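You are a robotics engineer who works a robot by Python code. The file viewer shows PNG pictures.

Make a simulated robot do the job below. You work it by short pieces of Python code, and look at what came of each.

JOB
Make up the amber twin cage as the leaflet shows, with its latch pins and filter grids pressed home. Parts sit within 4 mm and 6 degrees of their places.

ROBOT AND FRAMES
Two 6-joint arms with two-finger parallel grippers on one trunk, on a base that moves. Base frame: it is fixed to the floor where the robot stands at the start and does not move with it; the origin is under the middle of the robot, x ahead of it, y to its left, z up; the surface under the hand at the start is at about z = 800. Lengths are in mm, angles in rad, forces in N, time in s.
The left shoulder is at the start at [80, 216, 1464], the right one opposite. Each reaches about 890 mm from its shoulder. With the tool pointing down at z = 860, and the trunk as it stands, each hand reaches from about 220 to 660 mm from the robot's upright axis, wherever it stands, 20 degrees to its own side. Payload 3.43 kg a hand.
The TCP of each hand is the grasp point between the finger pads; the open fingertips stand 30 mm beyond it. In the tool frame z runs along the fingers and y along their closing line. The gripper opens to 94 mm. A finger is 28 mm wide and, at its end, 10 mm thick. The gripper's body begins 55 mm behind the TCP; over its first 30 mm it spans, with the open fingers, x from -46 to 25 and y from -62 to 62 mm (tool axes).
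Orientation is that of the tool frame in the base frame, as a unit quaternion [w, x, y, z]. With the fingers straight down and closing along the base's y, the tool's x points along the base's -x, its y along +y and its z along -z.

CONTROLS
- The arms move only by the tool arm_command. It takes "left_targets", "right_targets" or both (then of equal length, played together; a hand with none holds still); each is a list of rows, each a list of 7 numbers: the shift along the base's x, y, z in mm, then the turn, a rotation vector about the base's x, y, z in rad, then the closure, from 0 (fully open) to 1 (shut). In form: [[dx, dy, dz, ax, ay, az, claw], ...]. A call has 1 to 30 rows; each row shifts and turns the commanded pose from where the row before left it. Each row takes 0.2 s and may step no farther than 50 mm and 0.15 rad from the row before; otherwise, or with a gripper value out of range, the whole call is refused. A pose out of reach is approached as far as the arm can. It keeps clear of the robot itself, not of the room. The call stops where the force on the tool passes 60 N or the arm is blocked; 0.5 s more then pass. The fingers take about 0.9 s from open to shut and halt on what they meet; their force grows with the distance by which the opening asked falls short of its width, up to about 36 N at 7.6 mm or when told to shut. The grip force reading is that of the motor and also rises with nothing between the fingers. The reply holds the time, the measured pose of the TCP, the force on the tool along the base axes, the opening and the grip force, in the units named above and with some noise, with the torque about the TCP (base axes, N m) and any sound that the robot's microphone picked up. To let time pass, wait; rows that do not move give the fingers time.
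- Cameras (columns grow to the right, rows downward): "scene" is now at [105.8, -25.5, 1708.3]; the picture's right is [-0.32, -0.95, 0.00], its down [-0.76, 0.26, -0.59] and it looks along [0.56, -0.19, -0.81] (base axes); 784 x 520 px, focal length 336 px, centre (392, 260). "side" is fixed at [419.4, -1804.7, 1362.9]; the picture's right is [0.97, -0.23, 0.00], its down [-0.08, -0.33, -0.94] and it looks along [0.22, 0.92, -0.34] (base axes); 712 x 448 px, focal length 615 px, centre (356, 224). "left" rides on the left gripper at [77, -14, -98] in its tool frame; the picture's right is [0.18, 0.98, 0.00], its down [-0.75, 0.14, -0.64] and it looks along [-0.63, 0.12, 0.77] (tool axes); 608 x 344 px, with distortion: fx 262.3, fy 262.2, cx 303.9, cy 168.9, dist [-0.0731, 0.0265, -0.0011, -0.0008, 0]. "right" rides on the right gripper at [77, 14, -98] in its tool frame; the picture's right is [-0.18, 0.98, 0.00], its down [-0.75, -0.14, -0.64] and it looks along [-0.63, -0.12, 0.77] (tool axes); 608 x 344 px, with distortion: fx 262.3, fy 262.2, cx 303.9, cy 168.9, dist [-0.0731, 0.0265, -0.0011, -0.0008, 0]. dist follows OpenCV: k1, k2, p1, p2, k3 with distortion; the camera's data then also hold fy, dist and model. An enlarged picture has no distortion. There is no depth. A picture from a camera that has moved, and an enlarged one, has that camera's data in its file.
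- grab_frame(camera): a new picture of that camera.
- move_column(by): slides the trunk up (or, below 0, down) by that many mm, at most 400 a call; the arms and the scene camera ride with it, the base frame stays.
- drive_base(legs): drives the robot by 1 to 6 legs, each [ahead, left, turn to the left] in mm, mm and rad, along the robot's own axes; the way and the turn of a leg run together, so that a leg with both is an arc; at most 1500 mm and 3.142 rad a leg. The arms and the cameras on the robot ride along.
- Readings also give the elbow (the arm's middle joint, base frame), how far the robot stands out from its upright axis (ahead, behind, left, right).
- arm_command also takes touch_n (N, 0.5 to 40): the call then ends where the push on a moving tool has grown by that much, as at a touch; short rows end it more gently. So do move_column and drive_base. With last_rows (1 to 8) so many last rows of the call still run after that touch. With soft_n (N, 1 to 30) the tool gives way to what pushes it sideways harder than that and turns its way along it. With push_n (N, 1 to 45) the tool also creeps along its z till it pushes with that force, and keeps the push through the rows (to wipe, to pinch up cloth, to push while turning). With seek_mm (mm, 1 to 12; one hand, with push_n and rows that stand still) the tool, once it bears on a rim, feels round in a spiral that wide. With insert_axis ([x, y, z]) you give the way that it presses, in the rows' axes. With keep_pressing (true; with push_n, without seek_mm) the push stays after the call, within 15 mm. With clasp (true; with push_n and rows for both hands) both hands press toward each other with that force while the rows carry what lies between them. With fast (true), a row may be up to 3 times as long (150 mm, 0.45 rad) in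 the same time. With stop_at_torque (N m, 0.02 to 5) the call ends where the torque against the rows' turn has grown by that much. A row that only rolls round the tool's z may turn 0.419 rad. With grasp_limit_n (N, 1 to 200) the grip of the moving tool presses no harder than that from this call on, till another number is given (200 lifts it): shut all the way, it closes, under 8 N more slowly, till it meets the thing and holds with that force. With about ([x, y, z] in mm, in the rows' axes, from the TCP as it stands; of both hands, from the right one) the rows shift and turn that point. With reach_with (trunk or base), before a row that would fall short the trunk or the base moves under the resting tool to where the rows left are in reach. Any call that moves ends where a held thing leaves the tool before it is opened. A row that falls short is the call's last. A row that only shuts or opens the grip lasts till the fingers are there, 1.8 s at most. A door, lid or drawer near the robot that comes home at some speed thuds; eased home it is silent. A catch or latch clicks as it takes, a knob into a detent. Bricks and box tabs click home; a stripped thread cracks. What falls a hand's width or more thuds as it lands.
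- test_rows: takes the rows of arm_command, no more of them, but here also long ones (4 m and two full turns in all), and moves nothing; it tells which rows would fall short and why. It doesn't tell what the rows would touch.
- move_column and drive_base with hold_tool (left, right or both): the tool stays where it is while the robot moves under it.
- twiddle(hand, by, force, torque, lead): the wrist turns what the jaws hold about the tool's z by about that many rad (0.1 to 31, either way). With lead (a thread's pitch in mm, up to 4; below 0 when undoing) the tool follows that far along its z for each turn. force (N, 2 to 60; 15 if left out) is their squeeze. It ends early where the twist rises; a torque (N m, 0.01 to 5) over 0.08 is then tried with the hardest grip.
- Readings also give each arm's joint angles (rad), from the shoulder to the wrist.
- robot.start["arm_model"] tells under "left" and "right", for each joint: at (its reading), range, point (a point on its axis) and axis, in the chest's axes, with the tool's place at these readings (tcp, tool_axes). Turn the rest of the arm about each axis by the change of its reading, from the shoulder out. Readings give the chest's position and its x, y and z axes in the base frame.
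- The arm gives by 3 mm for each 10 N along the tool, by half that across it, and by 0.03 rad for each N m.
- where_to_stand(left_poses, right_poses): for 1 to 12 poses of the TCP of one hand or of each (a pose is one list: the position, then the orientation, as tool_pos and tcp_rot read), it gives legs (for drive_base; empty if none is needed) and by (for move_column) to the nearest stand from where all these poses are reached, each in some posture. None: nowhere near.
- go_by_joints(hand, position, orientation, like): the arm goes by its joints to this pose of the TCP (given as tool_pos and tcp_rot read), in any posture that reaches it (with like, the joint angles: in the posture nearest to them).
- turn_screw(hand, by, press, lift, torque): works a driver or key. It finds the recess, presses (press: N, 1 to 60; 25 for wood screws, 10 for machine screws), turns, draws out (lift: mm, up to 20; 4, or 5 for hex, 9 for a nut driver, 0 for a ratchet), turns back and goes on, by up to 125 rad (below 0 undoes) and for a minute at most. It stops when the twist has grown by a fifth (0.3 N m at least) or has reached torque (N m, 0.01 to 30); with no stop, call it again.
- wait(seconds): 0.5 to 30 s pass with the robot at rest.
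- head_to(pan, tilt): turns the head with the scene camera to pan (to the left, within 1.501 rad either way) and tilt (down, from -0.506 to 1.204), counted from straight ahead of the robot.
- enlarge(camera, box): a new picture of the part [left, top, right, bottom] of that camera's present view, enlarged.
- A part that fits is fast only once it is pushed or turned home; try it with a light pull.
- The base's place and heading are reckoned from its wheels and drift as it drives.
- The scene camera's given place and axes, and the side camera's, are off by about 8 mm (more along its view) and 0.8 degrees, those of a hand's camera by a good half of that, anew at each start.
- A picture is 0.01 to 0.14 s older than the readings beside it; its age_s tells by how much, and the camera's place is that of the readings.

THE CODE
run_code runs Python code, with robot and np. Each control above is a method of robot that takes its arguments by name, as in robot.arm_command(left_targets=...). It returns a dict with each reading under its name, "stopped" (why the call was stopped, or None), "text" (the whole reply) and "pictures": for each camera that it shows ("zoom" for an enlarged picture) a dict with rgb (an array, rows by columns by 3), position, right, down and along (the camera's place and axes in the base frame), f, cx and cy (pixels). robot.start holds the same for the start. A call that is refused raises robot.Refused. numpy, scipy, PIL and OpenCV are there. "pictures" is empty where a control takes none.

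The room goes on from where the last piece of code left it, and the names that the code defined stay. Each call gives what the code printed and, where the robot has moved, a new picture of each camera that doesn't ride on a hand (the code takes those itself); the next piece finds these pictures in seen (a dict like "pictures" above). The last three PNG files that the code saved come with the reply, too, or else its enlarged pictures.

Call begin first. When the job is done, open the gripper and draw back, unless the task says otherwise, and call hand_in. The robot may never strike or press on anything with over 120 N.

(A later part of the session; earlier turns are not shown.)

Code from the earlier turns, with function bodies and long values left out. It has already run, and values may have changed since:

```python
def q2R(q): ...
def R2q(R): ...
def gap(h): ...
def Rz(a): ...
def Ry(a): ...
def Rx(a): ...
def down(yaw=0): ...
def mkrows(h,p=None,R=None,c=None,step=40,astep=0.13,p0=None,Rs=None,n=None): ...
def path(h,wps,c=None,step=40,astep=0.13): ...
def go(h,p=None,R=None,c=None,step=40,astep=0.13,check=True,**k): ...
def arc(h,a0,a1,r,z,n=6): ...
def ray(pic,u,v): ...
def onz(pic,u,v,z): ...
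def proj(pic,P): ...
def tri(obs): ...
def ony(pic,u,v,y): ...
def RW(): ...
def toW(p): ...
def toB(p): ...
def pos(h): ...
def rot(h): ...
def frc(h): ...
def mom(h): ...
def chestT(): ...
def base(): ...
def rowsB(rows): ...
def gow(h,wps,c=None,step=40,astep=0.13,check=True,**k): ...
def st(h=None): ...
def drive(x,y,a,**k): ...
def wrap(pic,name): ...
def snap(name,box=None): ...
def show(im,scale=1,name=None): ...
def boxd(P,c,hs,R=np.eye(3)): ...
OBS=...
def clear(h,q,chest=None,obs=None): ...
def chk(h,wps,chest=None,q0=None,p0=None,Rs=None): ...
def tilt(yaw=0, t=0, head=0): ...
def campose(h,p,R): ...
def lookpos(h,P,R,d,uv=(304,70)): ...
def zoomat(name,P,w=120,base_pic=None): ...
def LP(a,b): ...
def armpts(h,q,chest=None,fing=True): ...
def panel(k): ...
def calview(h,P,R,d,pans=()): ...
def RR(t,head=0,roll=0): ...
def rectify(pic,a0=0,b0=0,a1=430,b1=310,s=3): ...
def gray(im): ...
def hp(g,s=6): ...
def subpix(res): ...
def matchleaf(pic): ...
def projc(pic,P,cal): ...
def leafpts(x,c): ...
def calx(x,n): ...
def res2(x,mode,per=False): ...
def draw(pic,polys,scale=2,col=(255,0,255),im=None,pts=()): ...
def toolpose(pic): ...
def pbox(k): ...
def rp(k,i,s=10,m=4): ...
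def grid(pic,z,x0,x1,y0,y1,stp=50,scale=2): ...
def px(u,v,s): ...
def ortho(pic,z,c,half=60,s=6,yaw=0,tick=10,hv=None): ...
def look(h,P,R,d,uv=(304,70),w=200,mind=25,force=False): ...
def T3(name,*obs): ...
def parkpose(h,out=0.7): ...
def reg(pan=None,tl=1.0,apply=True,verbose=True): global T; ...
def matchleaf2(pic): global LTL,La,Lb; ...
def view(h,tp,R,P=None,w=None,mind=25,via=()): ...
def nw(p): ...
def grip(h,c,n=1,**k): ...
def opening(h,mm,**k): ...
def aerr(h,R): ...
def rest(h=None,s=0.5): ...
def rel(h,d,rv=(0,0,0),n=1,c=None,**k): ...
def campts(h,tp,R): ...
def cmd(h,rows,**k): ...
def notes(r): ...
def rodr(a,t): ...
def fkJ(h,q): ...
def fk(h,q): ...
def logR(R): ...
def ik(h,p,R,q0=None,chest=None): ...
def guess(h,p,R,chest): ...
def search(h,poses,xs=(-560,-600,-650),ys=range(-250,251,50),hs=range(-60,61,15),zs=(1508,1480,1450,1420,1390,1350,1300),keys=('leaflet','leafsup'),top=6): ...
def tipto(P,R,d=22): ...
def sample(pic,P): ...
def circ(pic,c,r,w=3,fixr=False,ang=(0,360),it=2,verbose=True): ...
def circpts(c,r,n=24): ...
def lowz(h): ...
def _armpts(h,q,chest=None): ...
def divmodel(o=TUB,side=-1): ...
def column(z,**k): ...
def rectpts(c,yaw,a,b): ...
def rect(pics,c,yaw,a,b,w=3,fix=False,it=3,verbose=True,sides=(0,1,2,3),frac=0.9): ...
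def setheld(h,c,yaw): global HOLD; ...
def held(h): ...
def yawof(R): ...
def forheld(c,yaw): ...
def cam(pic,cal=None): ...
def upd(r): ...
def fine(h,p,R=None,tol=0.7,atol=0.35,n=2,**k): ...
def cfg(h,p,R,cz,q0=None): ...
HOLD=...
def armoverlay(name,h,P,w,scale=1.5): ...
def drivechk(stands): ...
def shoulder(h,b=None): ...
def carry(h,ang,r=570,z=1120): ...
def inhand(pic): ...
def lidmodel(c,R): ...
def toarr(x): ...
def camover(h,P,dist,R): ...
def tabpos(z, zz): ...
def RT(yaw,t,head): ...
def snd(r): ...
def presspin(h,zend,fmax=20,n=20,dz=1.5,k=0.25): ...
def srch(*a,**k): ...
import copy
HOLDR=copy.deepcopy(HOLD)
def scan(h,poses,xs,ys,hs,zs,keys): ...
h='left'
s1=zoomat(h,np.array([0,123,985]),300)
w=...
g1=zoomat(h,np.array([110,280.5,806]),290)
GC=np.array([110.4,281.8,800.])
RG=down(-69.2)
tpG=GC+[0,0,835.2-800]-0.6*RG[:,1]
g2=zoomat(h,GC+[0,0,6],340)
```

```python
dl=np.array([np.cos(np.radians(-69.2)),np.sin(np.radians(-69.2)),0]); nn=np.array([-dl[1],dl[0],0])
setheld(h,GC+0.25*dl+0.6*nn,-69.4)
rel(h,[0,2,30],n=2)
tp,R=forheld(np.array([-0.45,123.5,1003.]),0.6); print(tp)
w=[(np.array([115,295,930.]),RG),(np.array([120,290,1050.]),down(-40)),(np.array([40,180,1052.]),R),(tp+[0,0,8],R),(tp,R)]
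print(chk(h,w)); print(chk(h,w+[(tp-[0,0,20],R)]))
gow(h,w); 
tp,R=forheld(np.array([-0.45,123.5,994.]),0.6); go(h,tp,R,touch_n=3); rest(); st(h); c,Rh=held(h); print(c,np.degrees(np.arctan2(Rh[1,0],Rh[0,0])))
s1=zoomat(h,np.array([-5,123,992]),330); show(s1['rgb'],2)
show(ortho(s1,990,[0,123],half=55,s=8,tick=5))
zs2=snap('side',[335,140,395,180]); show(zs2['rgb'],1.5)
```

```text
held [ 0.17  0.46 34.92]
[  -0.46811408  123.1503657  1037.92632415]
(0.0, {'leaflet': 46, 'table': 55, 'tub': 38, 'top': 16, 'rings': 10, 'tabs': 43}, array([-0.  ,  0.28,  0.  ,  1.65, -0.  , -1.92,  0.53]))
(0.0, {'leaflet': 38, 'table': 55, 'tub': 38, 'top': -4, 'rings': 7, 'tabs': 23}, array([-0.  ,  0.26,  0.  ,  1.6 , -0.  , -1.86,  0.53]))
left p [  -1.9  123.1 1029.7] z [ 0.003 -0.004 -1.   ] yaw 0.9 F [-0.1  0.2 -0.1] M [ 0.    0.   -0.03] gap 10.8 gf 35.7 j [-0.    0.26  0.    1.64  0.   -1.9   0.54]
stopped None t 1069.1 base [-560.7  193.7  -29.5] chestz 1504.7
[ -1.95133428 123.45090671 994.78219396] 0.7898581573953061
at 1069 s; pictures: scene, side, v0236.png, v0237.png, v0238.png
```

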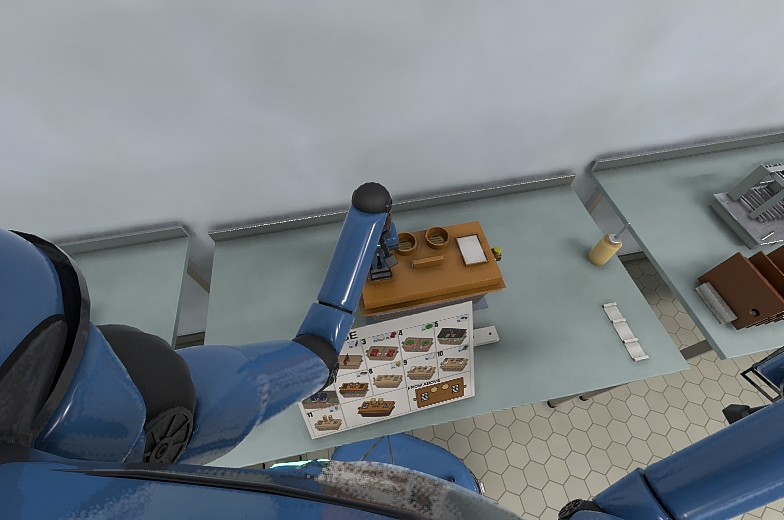

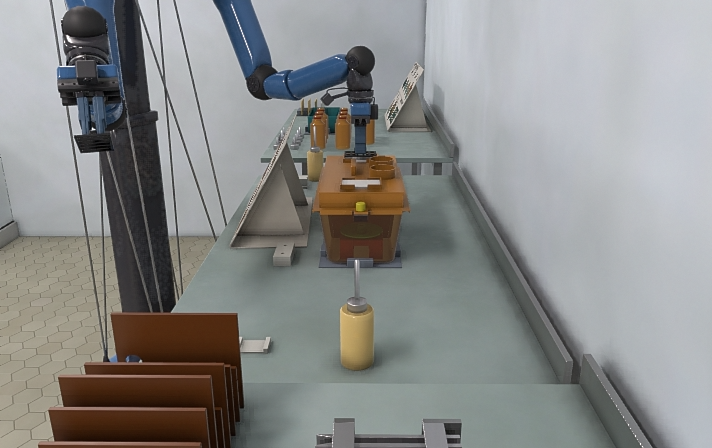

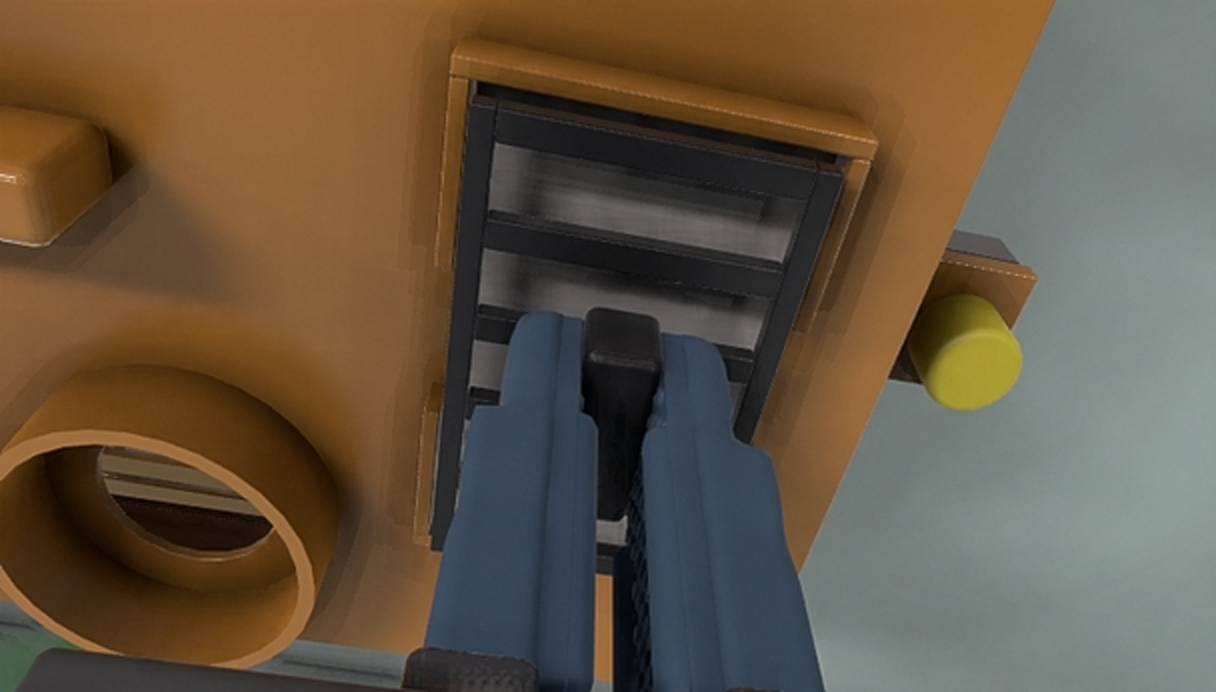

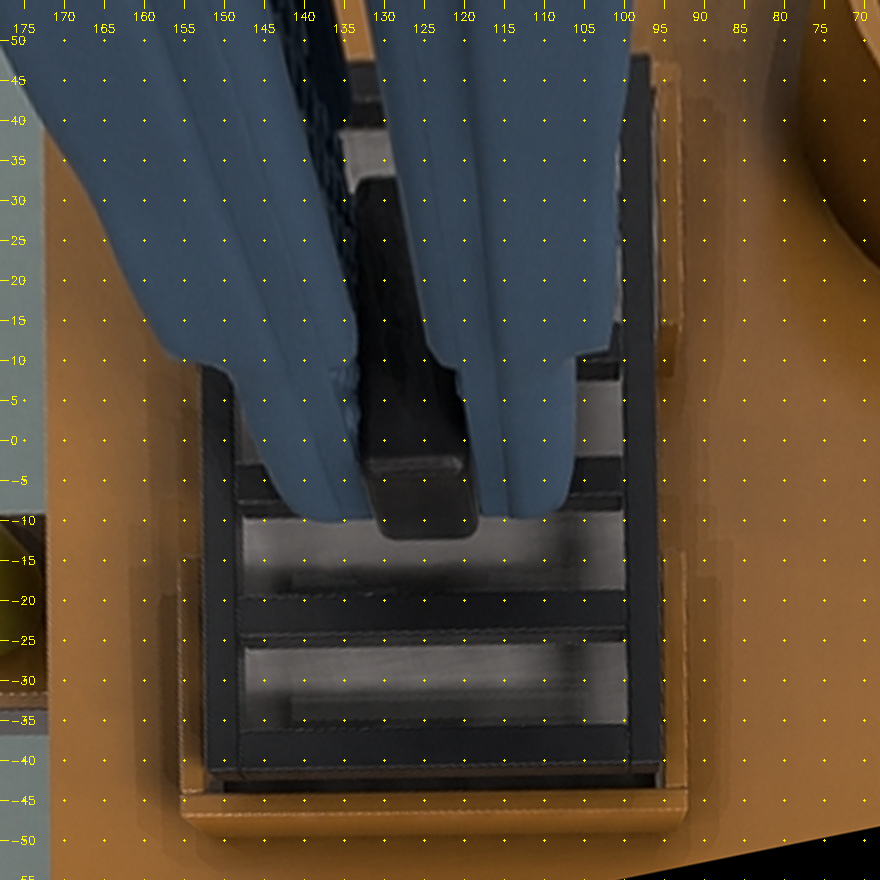

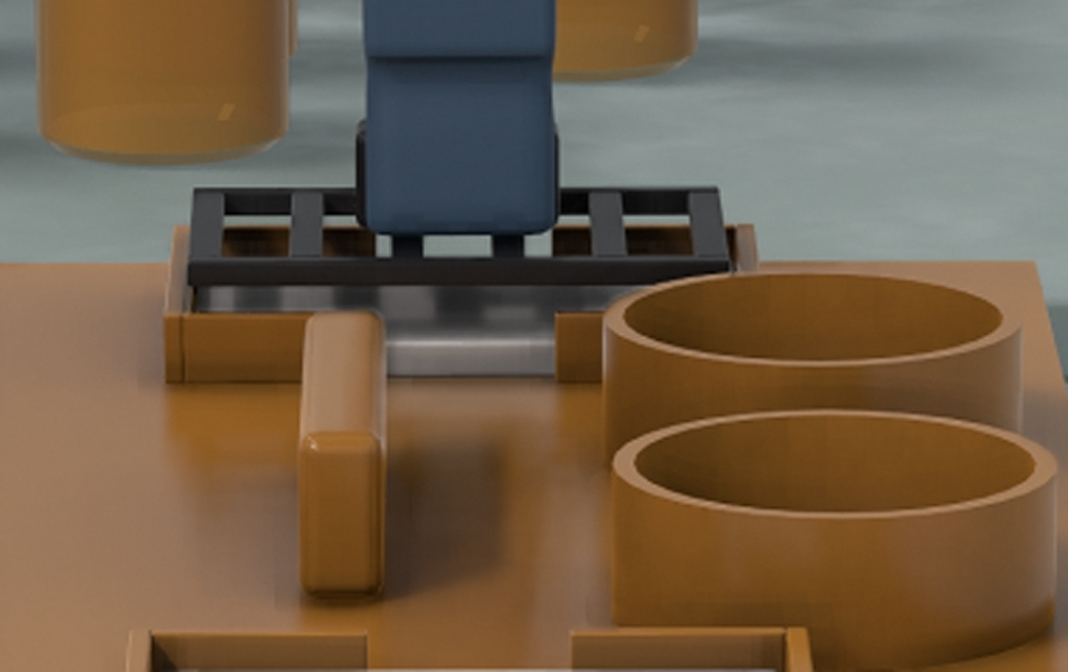

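```python
rel(h,[1.7,0.7,0],rv=(0,0,-0.15))
r=rel(h,[0,0,-12],n=10,touch_n=3); rest(); st(h); print(held(h)[0])
presspin(h,984,fmax=20,n=14,dz=1.2)
zs2=snap('side',[335,140,395,180]); show(zs2['rgb'],1.5)
```

```text
>> heard: snap
  >> stopped in row 10 (left hand): the force on the tool changed by as much as was asked; 
left p [  -0.5  124.3 1021.4] z [ 0.002 -0.002 -1.   ] yaw 0.4 F [-0.7 -3.5  0.2] M [ 0.1   0.04 -0.01] gap 10.8 gf 35.8 j [ 0.    0.26  0.    1.62  0.   -1.88  0.52]
stopped None t 1072.5 base [-560.7  193.7  -29.5] chestz 1504.7
[ -0.5788708  124.66850013 986.51975812]
[ -0.3 124.5 986.7] [-0.5 -0.2  2. ] [ 0.09 -0.01  0.02] []
[ -0.5 125.1 986.4] [-0.2  0.   5.4] [0.04 0.07 0.  ] []
[ -0.4 125.1 986.4] [-0.4  0.5  7.9] [ 0.12  0.06 -0.03] []
[ -0.4 125.1 986.4] [-0.4  1.5 11.8] [ 0.09  0.09 -0.06] []
[ -0.4 125.1 986.4] [-0.7  0.8 13.4] [ 0.11  0.1  -0.06] []
[ -0.4 125.1 986.4] [-0.8  1.8 15.9] [ 0.12  0.13 -0.03] []
[ -0.4 125.1 986.4] [-1.6 -0.1 17.7] [0.1  0.17 0.  ] []
[ -0.3 125.1 986.4] [ 1.3 -0.7 19.2] [0.09 0.14 0.  ] []
[ -0.3 125.  986.4] [-0.8 -0.  22.2] [ 0.12  0.18 -0.02] []
at 1080 s; pictures: scene, side, v0239.png
```

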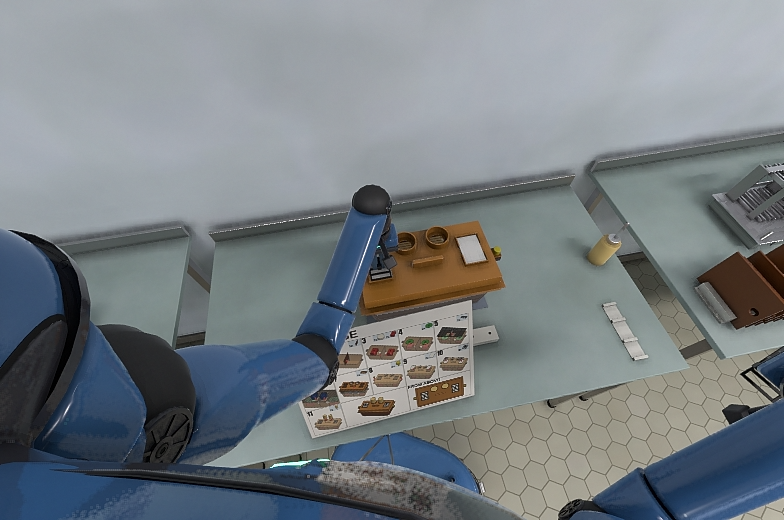

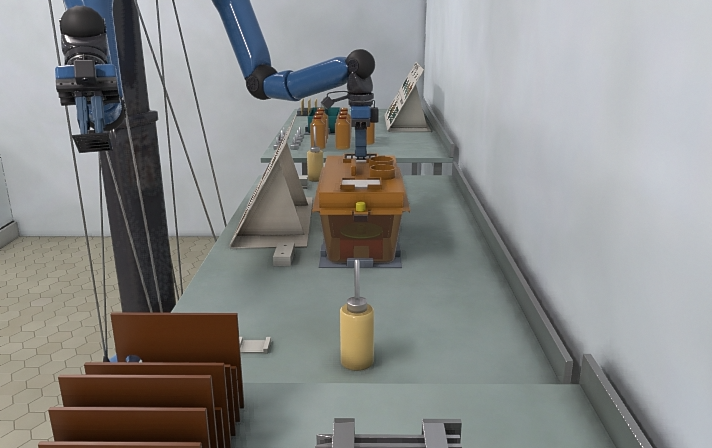

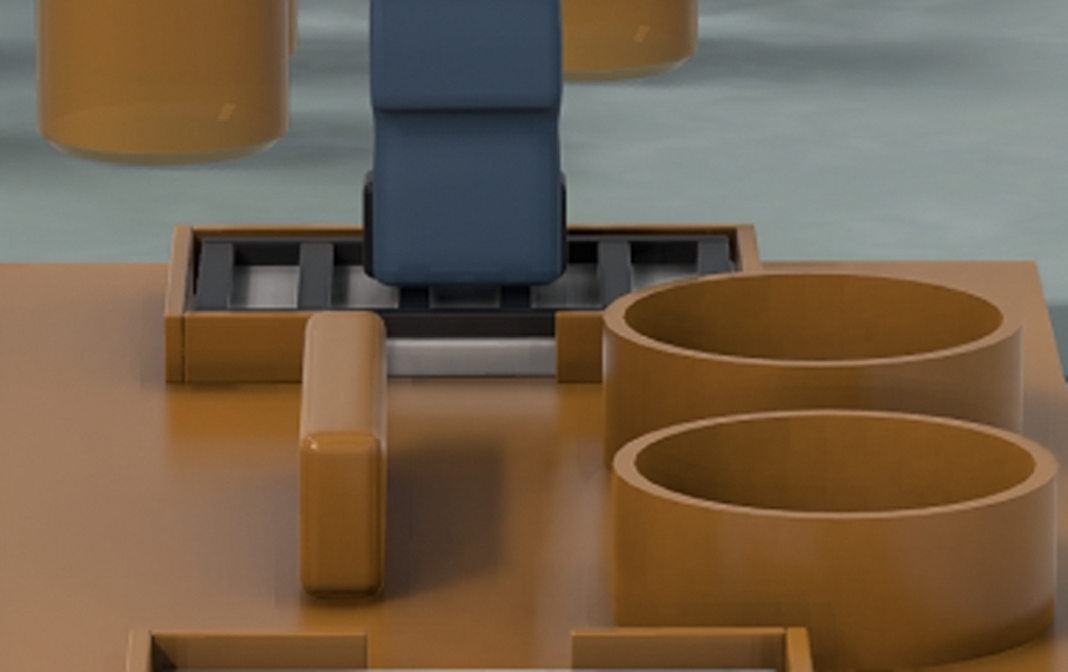

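```python
rel(h,[0,0,7],n=3); rest(); print(np.round(held(h)[0],1),np.round(frc(h),1))
for i in range(10):
    r=rel(h,[0,0,1.0]); rest(); print(np.round(held(h)[0],1),np.round(frc(h),1),snd(r))
    if frc(h)[2]<-3.5: break
zs2=snap('side',[335,140,395,180]); show(zs2['rgb'],1.0)
for i in range(4):
    r=rel(h,[0,0,-1.2]); rest(); print(np.round(held(h)[0],1),np.round(frc(h),1),snd(r))
    if frc(h)[2]>2: break
opening(h,30); rel(h,[0,0,25],touch_n=4); rest(); st(h)
s1=zoomat(h,np.array([0,123,988]),300); show(s1['rgb'],1.5)
zs2=snap('side',[335,140,395,180]); show(zs2['rgb'],1.0)
```

```text
[ -0.3 125.  986.4] [-1.4 -2.1  8.4]
[ -0.3 125.  986.4] [-1.4 -0.8  7.6] []
[ -0.3 125.  986.4] [-1.8 -2.3  5.2] []
[ -0.3 125.  986.4] [-1.2 -1.9  3.6] []
[ -0.1 125.1 986.4] [-1.6 -3.8  0.2] []
[ -0.  125.8 985.5] [-0.4 -2.6 -2.3] []
[  0.1 123.8 986.2] [ 0.7 -1.1 -4.2] []
[ -0.5 125.  985.8] [ 0.2 -0.6 -3. ] []
[ -0.5 124.1 986.5] [-0.1 -1.1  0.4] []
[ -0.3 124.1 986.7] [-1.  -0.6  2.9] []
left p [  -0.7  124.1 1045. ] z [ 0.006 -0.001 -1.   ] yaw 0.4 F [-0.2 -0.4  0.8] M [ 0.02 -0.   -0.01] gap 29.8 gf 0.0 j [ 0.    0.28  0.    1.68  0.   -1.94  0.52]
stopped None t 1092.4 base [-560.7  193.7  -29.5] chestz 1505.0
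at 1092 s; pictures: scene, side, v0240.png, v0241.png, v0242.png
```

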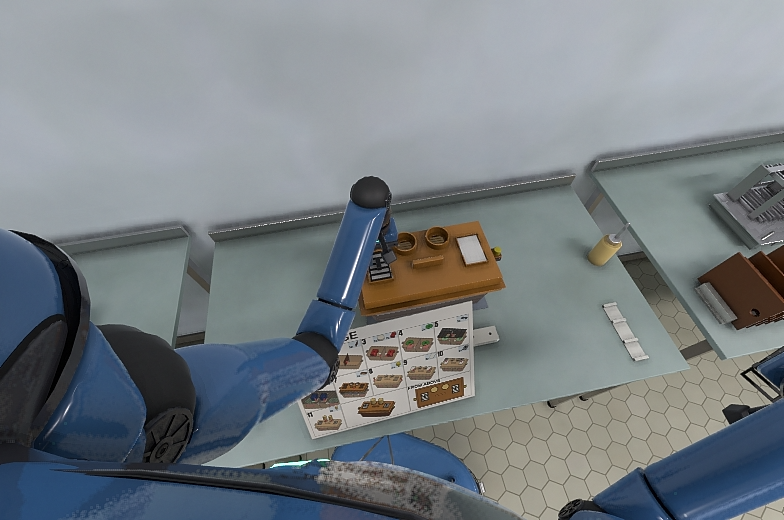

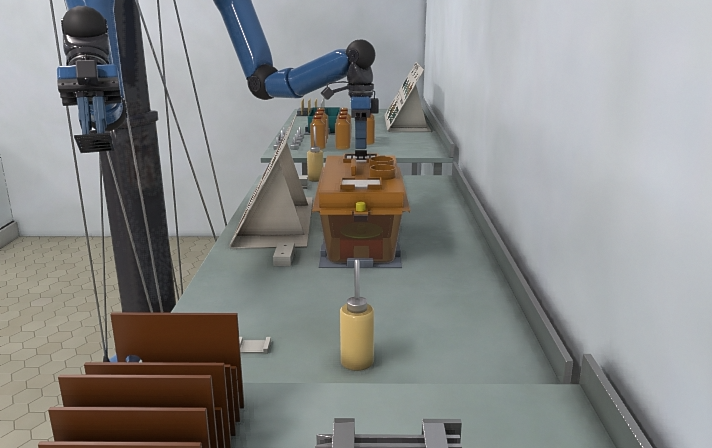

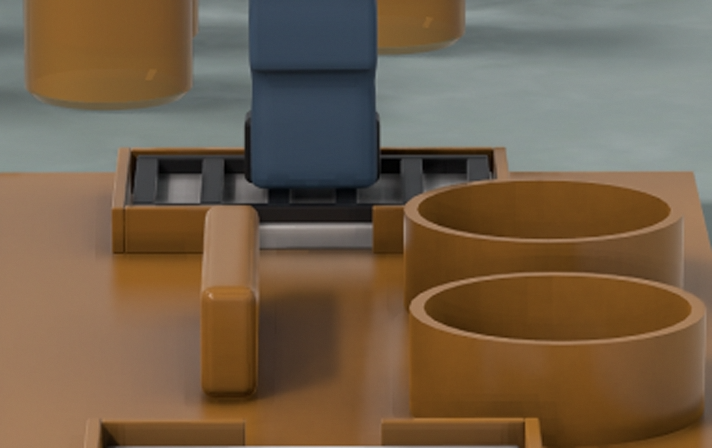

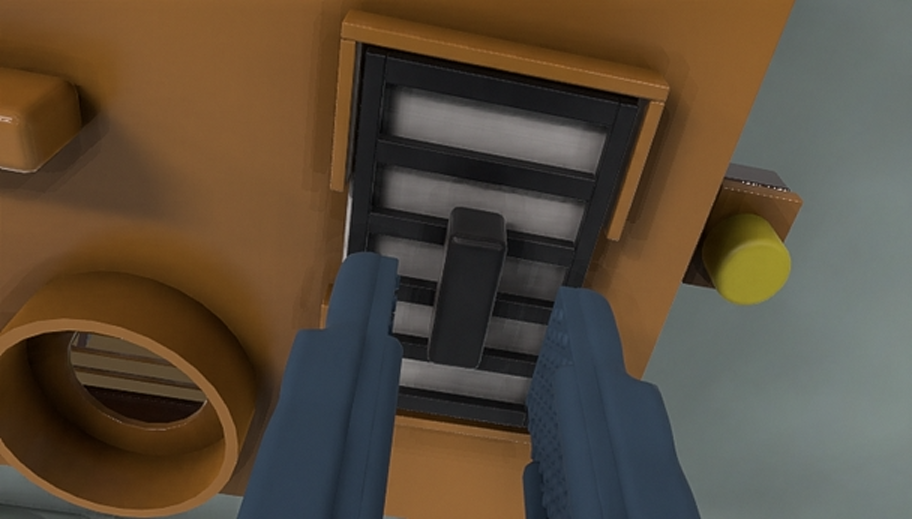

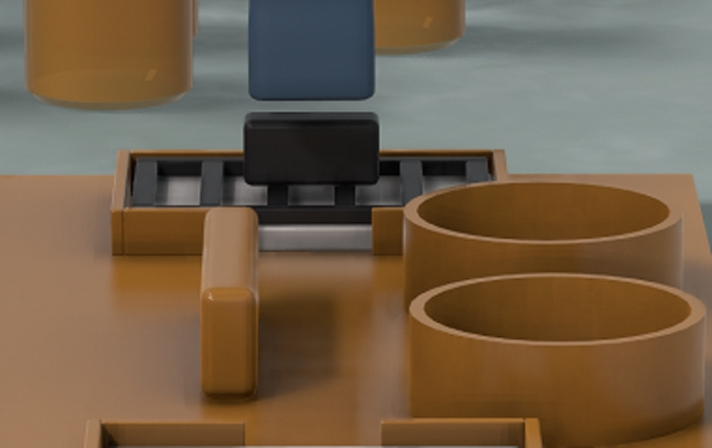

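```python
pp,RRp=parkpose('left')
w=[(np.array([20,170,1052.]),down(0)),(np.array([110,330,1080.]),down(0)),(pp,RRp)]
print(chk('left',w)); gow('left',w); opening('left',94)
h='right'; HOLD.clear(); HOLD.update(copy.deepcopy(HOLDR))
tp,R=forheld(np.array([0.5,-124.5,1003.]),0.6); print(tp,np.round(R,2)); st(h)
w=[(np.array([-200,-400,1150.]),tilt(-30,30,-35)),(np.array([-60,-200,1075.]),tilt(0,20,-10)),(tp+[0,0,10],R),(tp,R)]
print(chk(h,w)); print(chk(h,w+[(tp-[0,0,20],R)]))
```

```text
(0.0, {'leaflet': 48, 'top': 27, 'rings': 19, 'tabs': 53}, array([ 0.7 ,  0.05,  0.  ,  2.25,  0.  , -1.55,  0.  ]))
[  -6.75426168 -125.1301105  1041.6137281 ] [[-0.97 -0.01  0.24]
 [-0.01  1.   -0.  ]
 [-0.24 -0.   -0.97]]
right p [-442.8 -456.2 1179.2] z [ 0.236 -0.645 -0.727] yaw -69.9 F [-0.4  0.2 -0.8] M [-0.    0.01  0.  ] gap 10.6 gf 36.2 j [ 0.7   0.04  0.    2.26  0.   -1.54  0.  ]
stopped None t 1096.8 base [-560.7  193.7  -29.5] chestz 1506.4
(0.0, {'top': 20, 'rings': 15, 'tabs': 47}, array([-0.35,  0.59,  0.  ,  1.14,  0.04, -1.49, -0.18]))
(0.0, {'tub': 48, 'top': 0, 'rings': 9, 'tabs': 27}, array([-0.35,  0.59,  0.  ,  1.08,  0.04, -1.43, -0.18]))
at 1097 s; pictures: scene, side
```

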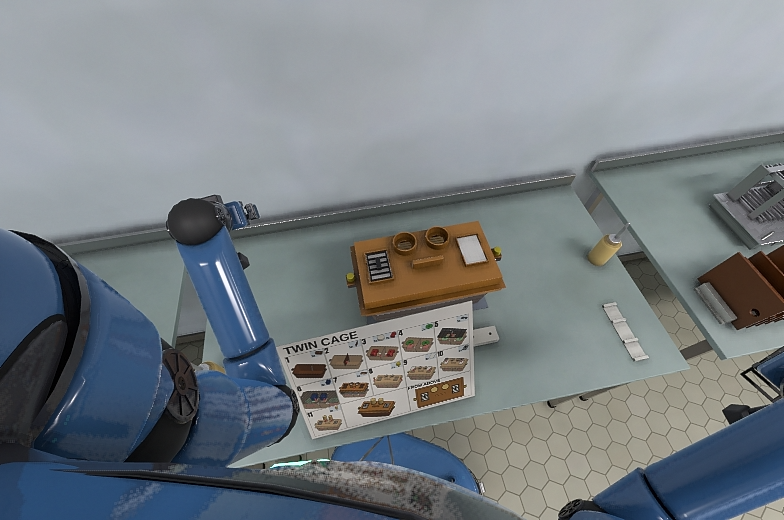

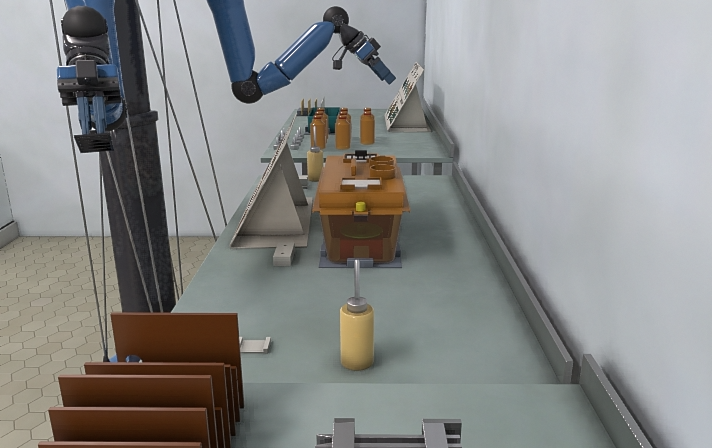

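```python
gow(h,w)
tp,R=forheld(np.array([0.5,-124.5,994.5]),0.6); go(h,tp,R,touch_n=3); rest(); st(h); c,Rh=held(h); print(c,np.degrees(np.arctan2(Rh[1,0],Rh[0,0])))
s1=zoomat(h,np.array([-5,-124,992]),330); show(s1['rgb'],2)
show(ortho(s1,990,[0,-124],half=55,s=8,tick=5))
zs2=snap('side',[335,160,395,200]); show(zs2['rgb'],1.5)
```

```text
right p [  -7.5 -125.1 1033.2] z [ 0.241 -0.008 -0.97 ] yaw 0.3 F [-0.2  0.4  0.4] M [ 0.01  0.   -0.02] gap 10.6 gf 36.0 j [-0.35  0.59  0.    1.12  0.03 -1.47 -0.17]
stopped None t 1102.9 base [-560.7  193.7  -29.5] chestz 1506.4
[  -0.30195646 -124.69847063  994.54697755] 0.4883677021454443
at 1103 s; pictures: scene, side, v0243.png, v0244.png, v0245.png
```

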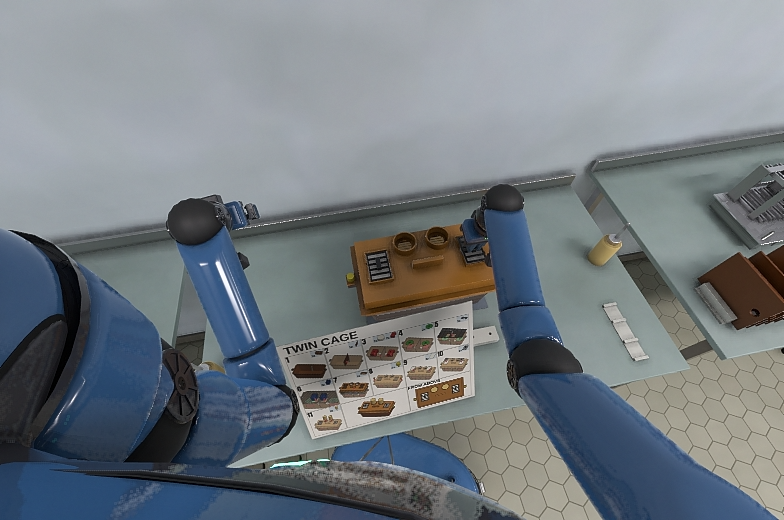

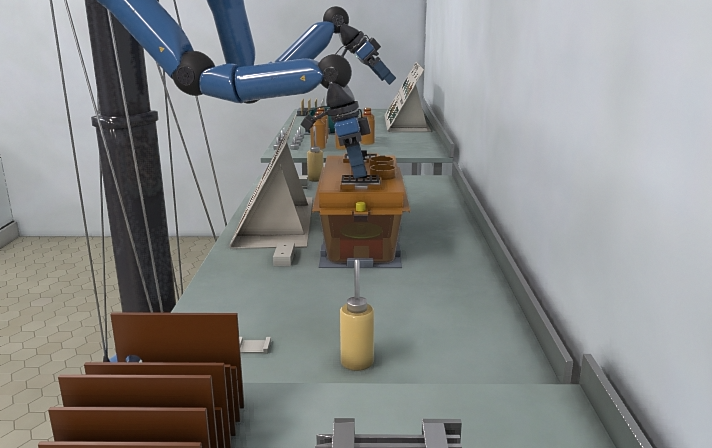

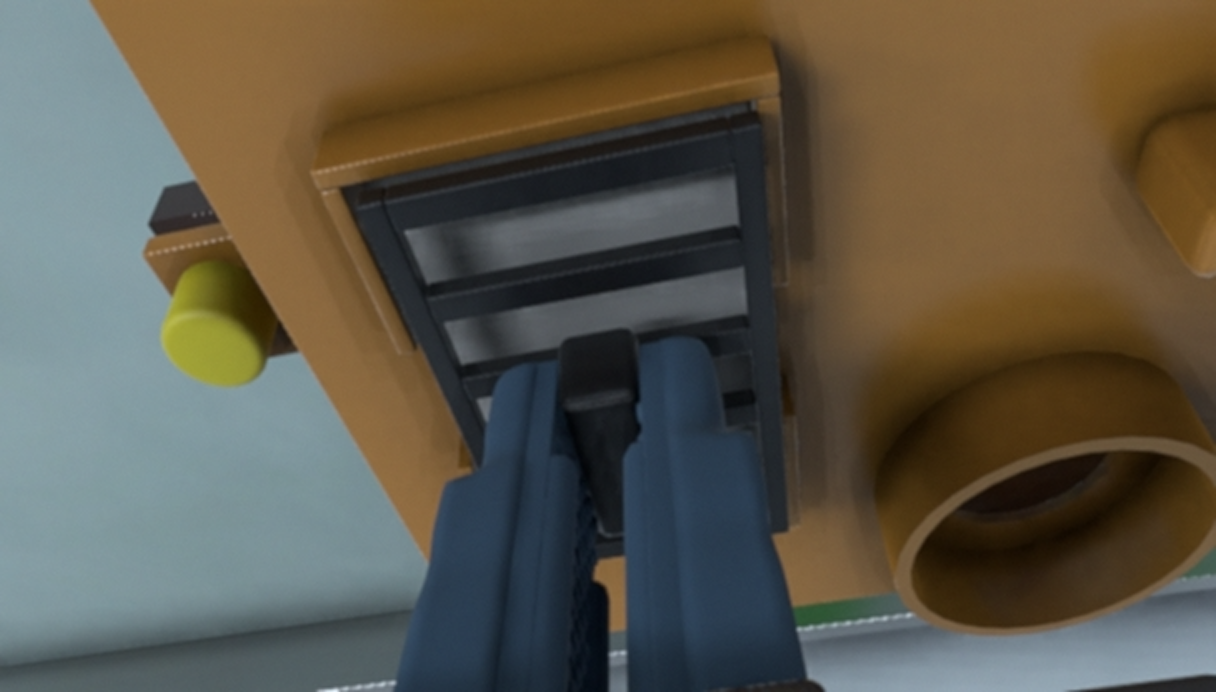

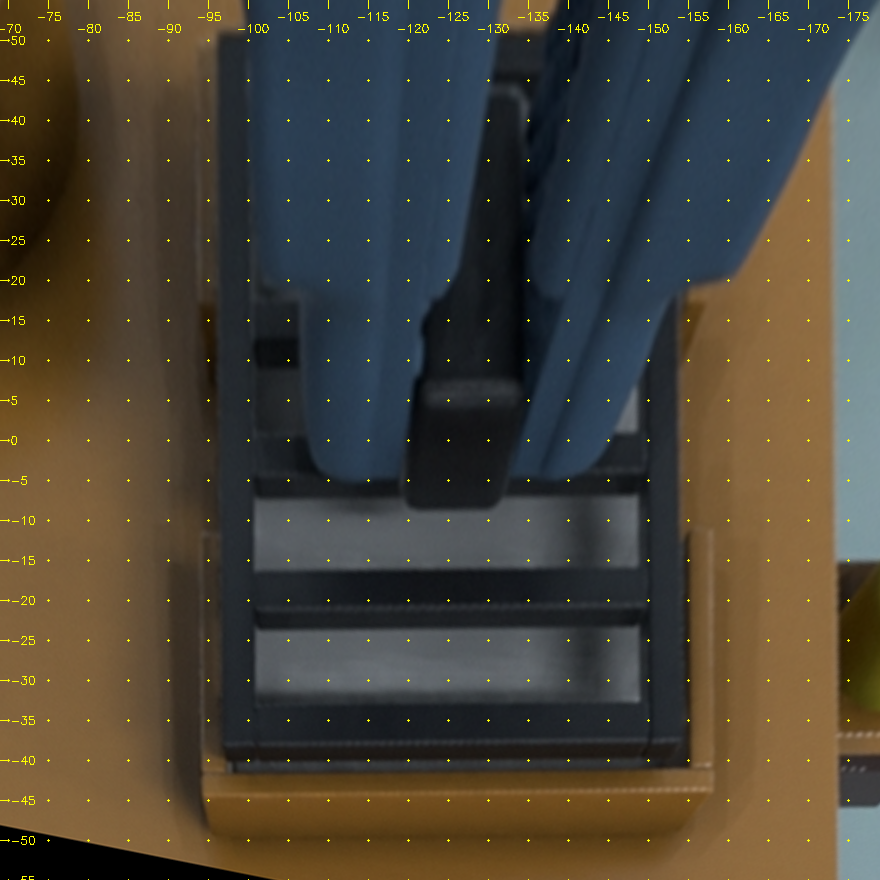

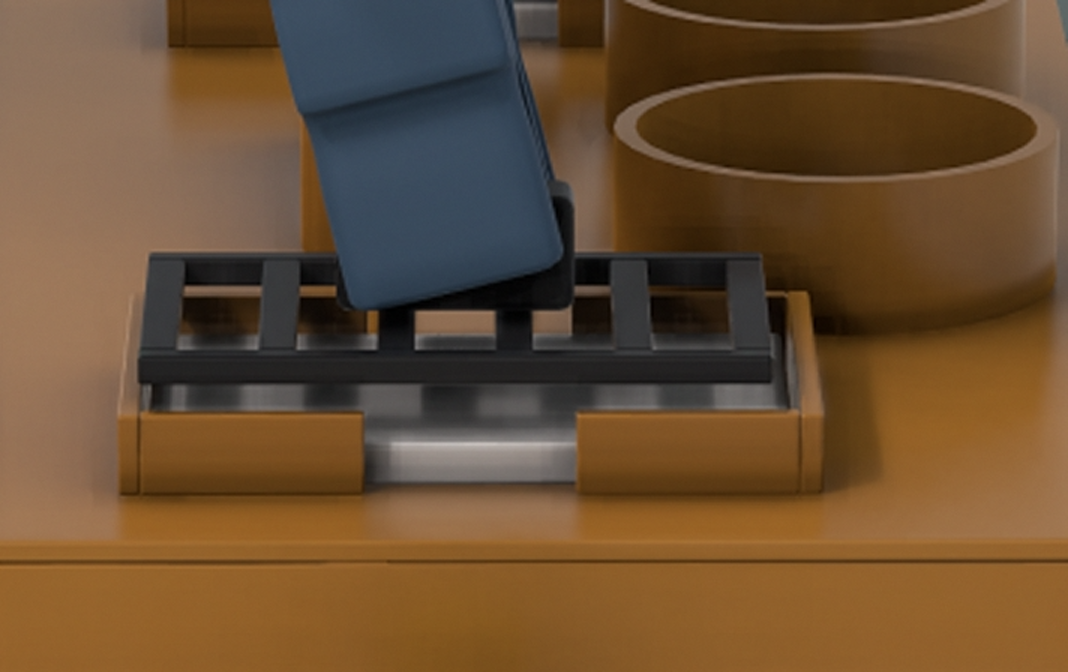

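```python
rel(h,[2.3,-0.9,0]); rest()
zs2=snap('side',[335,160,395,200]); show(zs2['rgb'],1.0)
r=rel(h,[0,0,-12],n=10,touch_n=3); print(snd(r)); rest(); st(h); print(held(h)[0])
hd=presspin(h,984,fmax=15,n=12,dz=1.2)
if hd: presspin(h,984,fmax=15,n=8,dz=1.2)
zs2=snap('side',[335,160,395,200]); show(zs2['rgb'],1.5)
```

```text
>> heard: snap
  >> stopped in row 8 (right hand): the force on the tool changed by as much as was asked; 
['heard: snap']
right p [  -5.4 -127.1 1024.7] z [ 0.242 -0.01  -0.97 ] yaw 0.3 F [-0.9 -2.3  0.7] M [-0.05 -0.04  0.03] gap 10.6 gf 35.5 j [-0.35  0.6   0.    1.08  0.03 -1.44 -0.18]
stopped None t 1106.7 base [-560.7  193.7  -29.5] chestz 1506.4
[   1.88213047 -126.81424994  986.11200387]
[   2.8 -126.8  985.1] [-1.3 -0.9  1.9] [-0.07  0.01  0.03] []
[   2.8 -126.8  985.1] [-1.2 -0.4  3.9] [-0.07  0.03  0.02] []
[   2.8 -126.7  985.1] [ 1.3 -1.5  5.9] [-0.04  0.09  0.07] []
[   2.8 -126.7  985.1] [-1.2 -0.4  8.5] [-0.05  0.05 -0.02] []
[   2.8 -126.7  985.1] [ 0.2 -0.6 10.7] [-0.04  0.14  0.04] []
[   2.8 -126.7  985.1] [ 0.2 -1.8 12.6] [-0.01  0.14  0.01] []
[   2.8 -126.7  985.1] [-0.9  0.1 14.6] [ 0.03  0.2  -0.02] []
[   2.8 -126.7  985.1] [-1.7  0.9 17.2] [ 0.01  0.21 -0.01] []
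at 1114 s; pictures: scene, side, v0246.png, v0247.png
```

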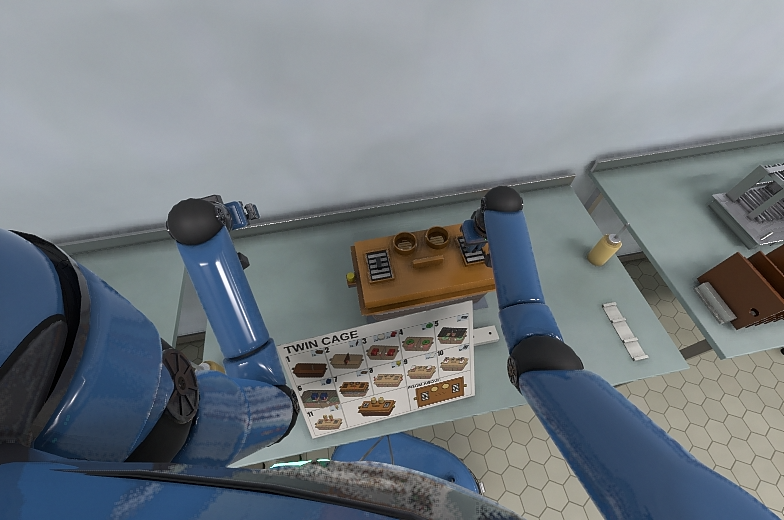

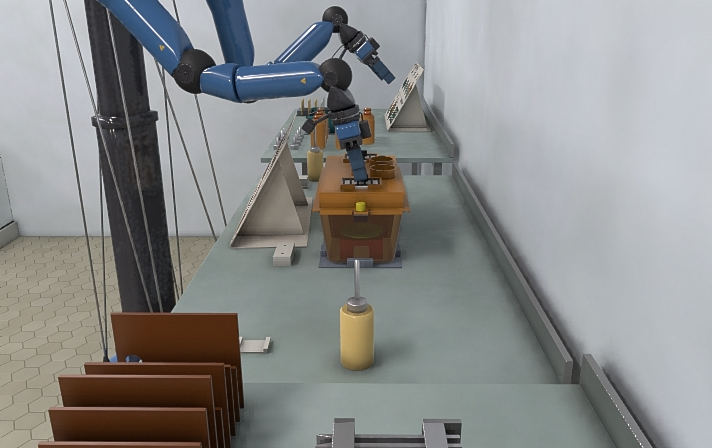

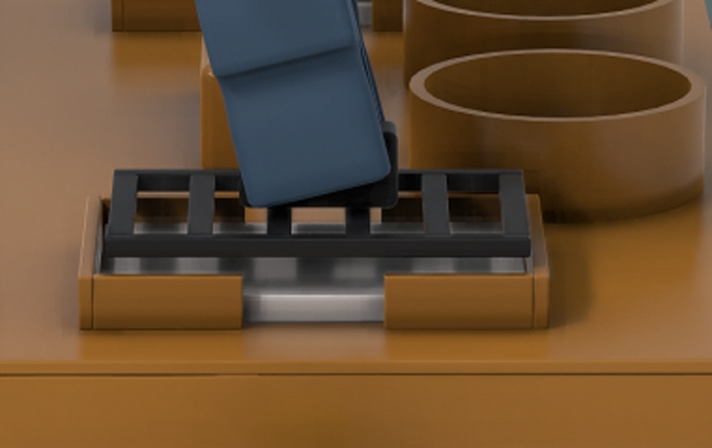

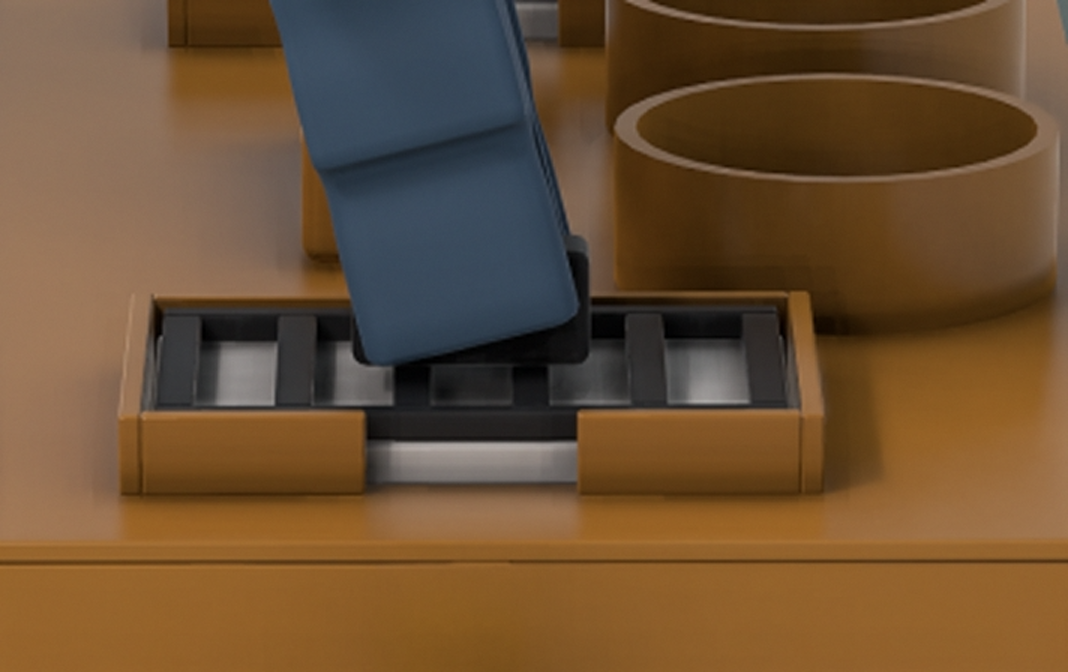

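```python
rel(h,[0,0,6],n=3); rest(); print(np.round(held(h)[0],1),np.round(frc(h),1))
for i in range(10):
    r=rel(h,[0,0,0.8]); rest(); print(np.round(held(h)[0],1),np.round(frc(h),1),snd(r))
    if frc(h)[2]<-2.8: break
for i in range(4):
    r=rel(h,[0,0,-1.2]); rest(); print(np.round(held(h)[0],1),np.round(frc(h),1),snd(r))
    if frc(h)[2]>2: break
opening(h,30); rel(h,[-4,0,28],touch_n=4); rest(); st(h)
s1=zoomat(h,np.array([0,-124,988]),300); show(s1['rgb'],1.5)
zs2=snap('side',[305,140,425,230]); show(zs2['rgb'],1.5)
```

```text
[   2.9 -126.8  985.1] [-1.6  0.7  6.1]
[   2.9 -126.8  985.1] [-0.4 -0.1  4.1] []
[   3.1 -125.8  986.1] [-0.3  1.   3.1] []
[   3.  -125.8  986.1] [0.1 1.3 2.4] []
[   2.7 -125.7  985.7] [-1.2  2.5  1.8] []
[   1.3 -125.9  985.1] [-1.5 -0.4 -2.4] []
[   1.7 -125.9  985.7] [ 0.2  0.5 -2.8] []
[   1.9 -126.   985.8] [-1.3  0.8 -3.6] []
[   1.6 -125.7  985.1] [ 0.9 -0.1 -2.8] []
[   1.8 -126.2  986.6] [1.6 1.7 0.9] []
[   1.6 -126.4  986.6] [ 1.7 -0.2  2.6] []
right p [  -9.1 -127.3 1050.5] z [ 0.244 -0.01  -0.97 ] yaw 0.1 F [-0.2  0.4 -0.1] M [ 0.    0.   -0.02] gap 29.6 gf 0.1 j [-0.34  0.58  0.    1.19  0.04 -1.53 -0.18]
stopped None t 1127.8 base [-560.7  193.7  -29.5] chestz 1505.0
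at 1128 s; pictures: scene, side, v0248.png, v0249.png
```

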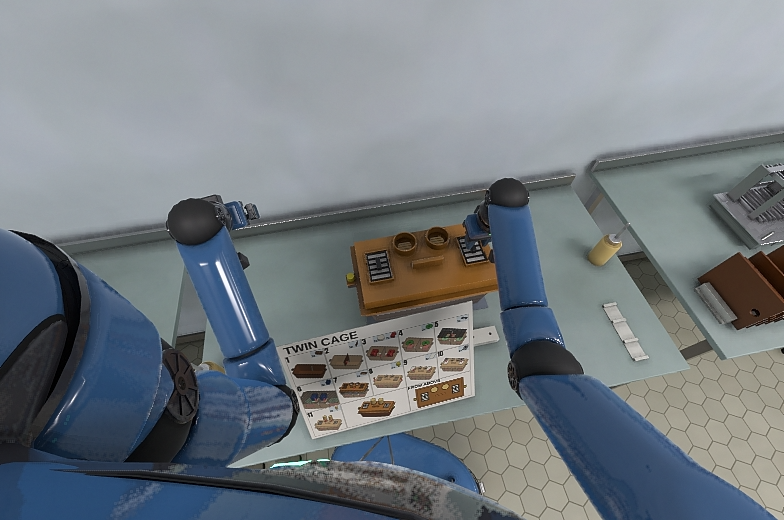

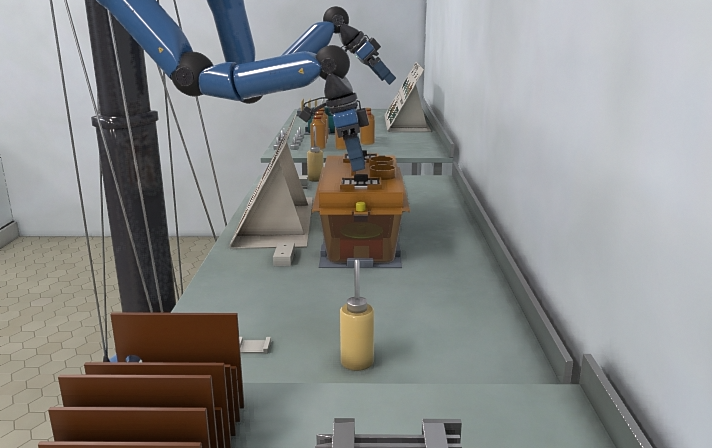

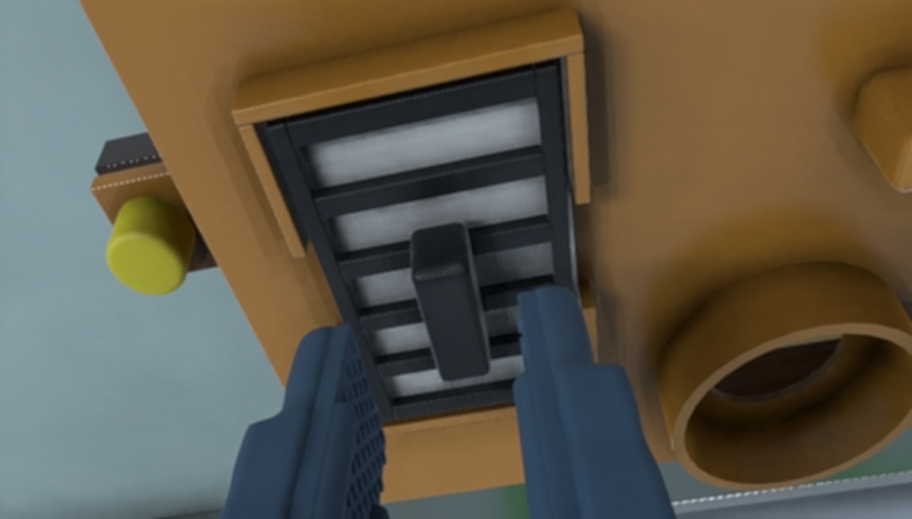

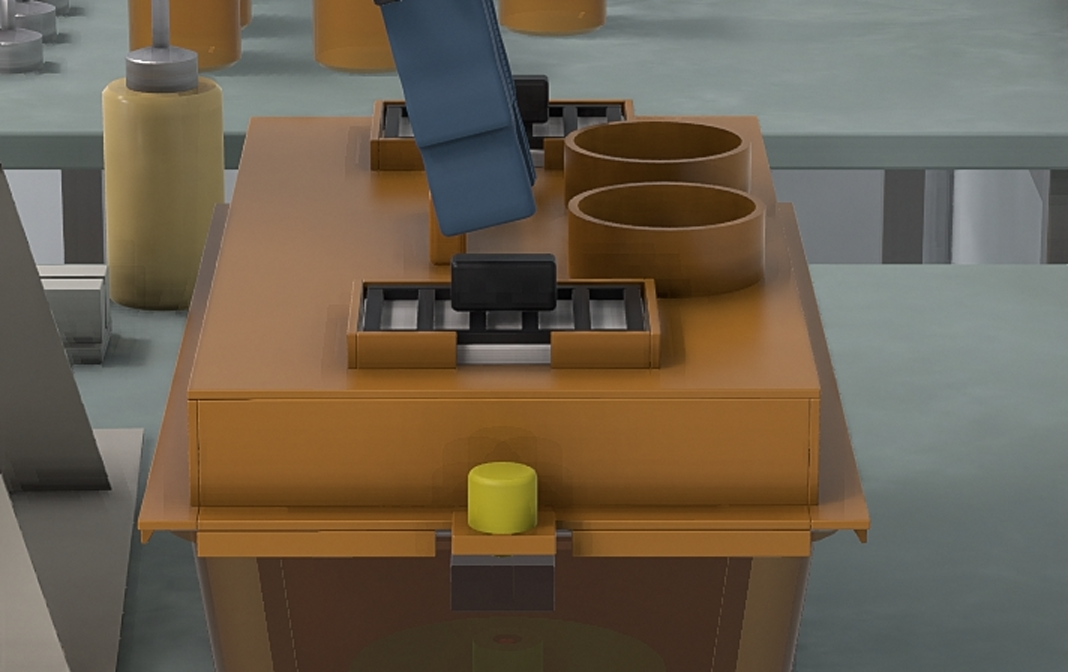

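```python
def RB(hd,th):
    d=np.array([np.cos(np.radians(hd)),np.sin(np.radians(hd)),0]); Z=np.array([0,0,1.]); t=np.radians(th)
    z=np.sin(t)*d-np.cos(t)*Z; x=np.cos(t)*d+np.sin(t)*Z
    return np.c_[x,np.cross(z,x),z]
def GP(G,R,off=19): return (np.array(G,float)-off*R[:,2],R)
pp,RRp=parkpose('right')
w=[(np.array([-60,-200,1080.]),tilt(0,20,-10)),(np.array([-200,-400,1150.]),tilt(-30,30,-35)),(pp,RRp)]
print(chk('right',w)); gow('right',w); opening('right',94)
OBS['knobs']=([0,0,993],[24,135,13],np.eye(3))
seq=[GP([-2,-578,850],RB(-90,62)),GP([-2,-500,850],RB(-90,62)),GP([20,-540,900],RB(-90,62)),GP([20,-500,900],RB(-90,-28)),GP([20,-500,827],RB(-90,-28)),GP([20,-469,827],RB(-90,50)),GP([20,-469,950],RB(-90,50))]
r_=srch('right',seq,xs=(-560,-590),ys=(-200,-170),hs=(0,10,20,30),keys=('leaflet','leafsup','tub','tabs','table','rack'))
print(r_[:8])
```

```text
(0.0, {'top': 35, 'rings': 39}, array([ 0.7 ,  0.05,  0.  ,  2.25, -0.  , -1.55,  0.  ]))
[(14, -560, -200, 20, [1480, 1480, 1508, 1508, 1480, 1480, 1508]), (14, -560, -170, 20, [1480, 1480, 1508, 1508, 1480, 1480, 1508]), (14, -560, -200, 10, [1450, 1450, 1480, 1508, 1450, 1450, 1508]), (14, -560, -170, 10, [1450, 1450, 1480, 1508, 1450, 1450, 1508]), (14, -560, -200, 30, [1508, 1508, 1508, 1508, 1508, 1508, 1508]), (14, -560, -170, 0, [1420, 1420, 1450, 1480, 1420, 1420, 1508]), (14, -560, -200, 0, [1420, 1420, 1450, 1508, 1420, 1390, 1508]), (14, -560, -170, 30, [1508, 1508, 1508, 1508, 1480, 1508, 1508])]
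at 1133 s; pictures: scene, side
```

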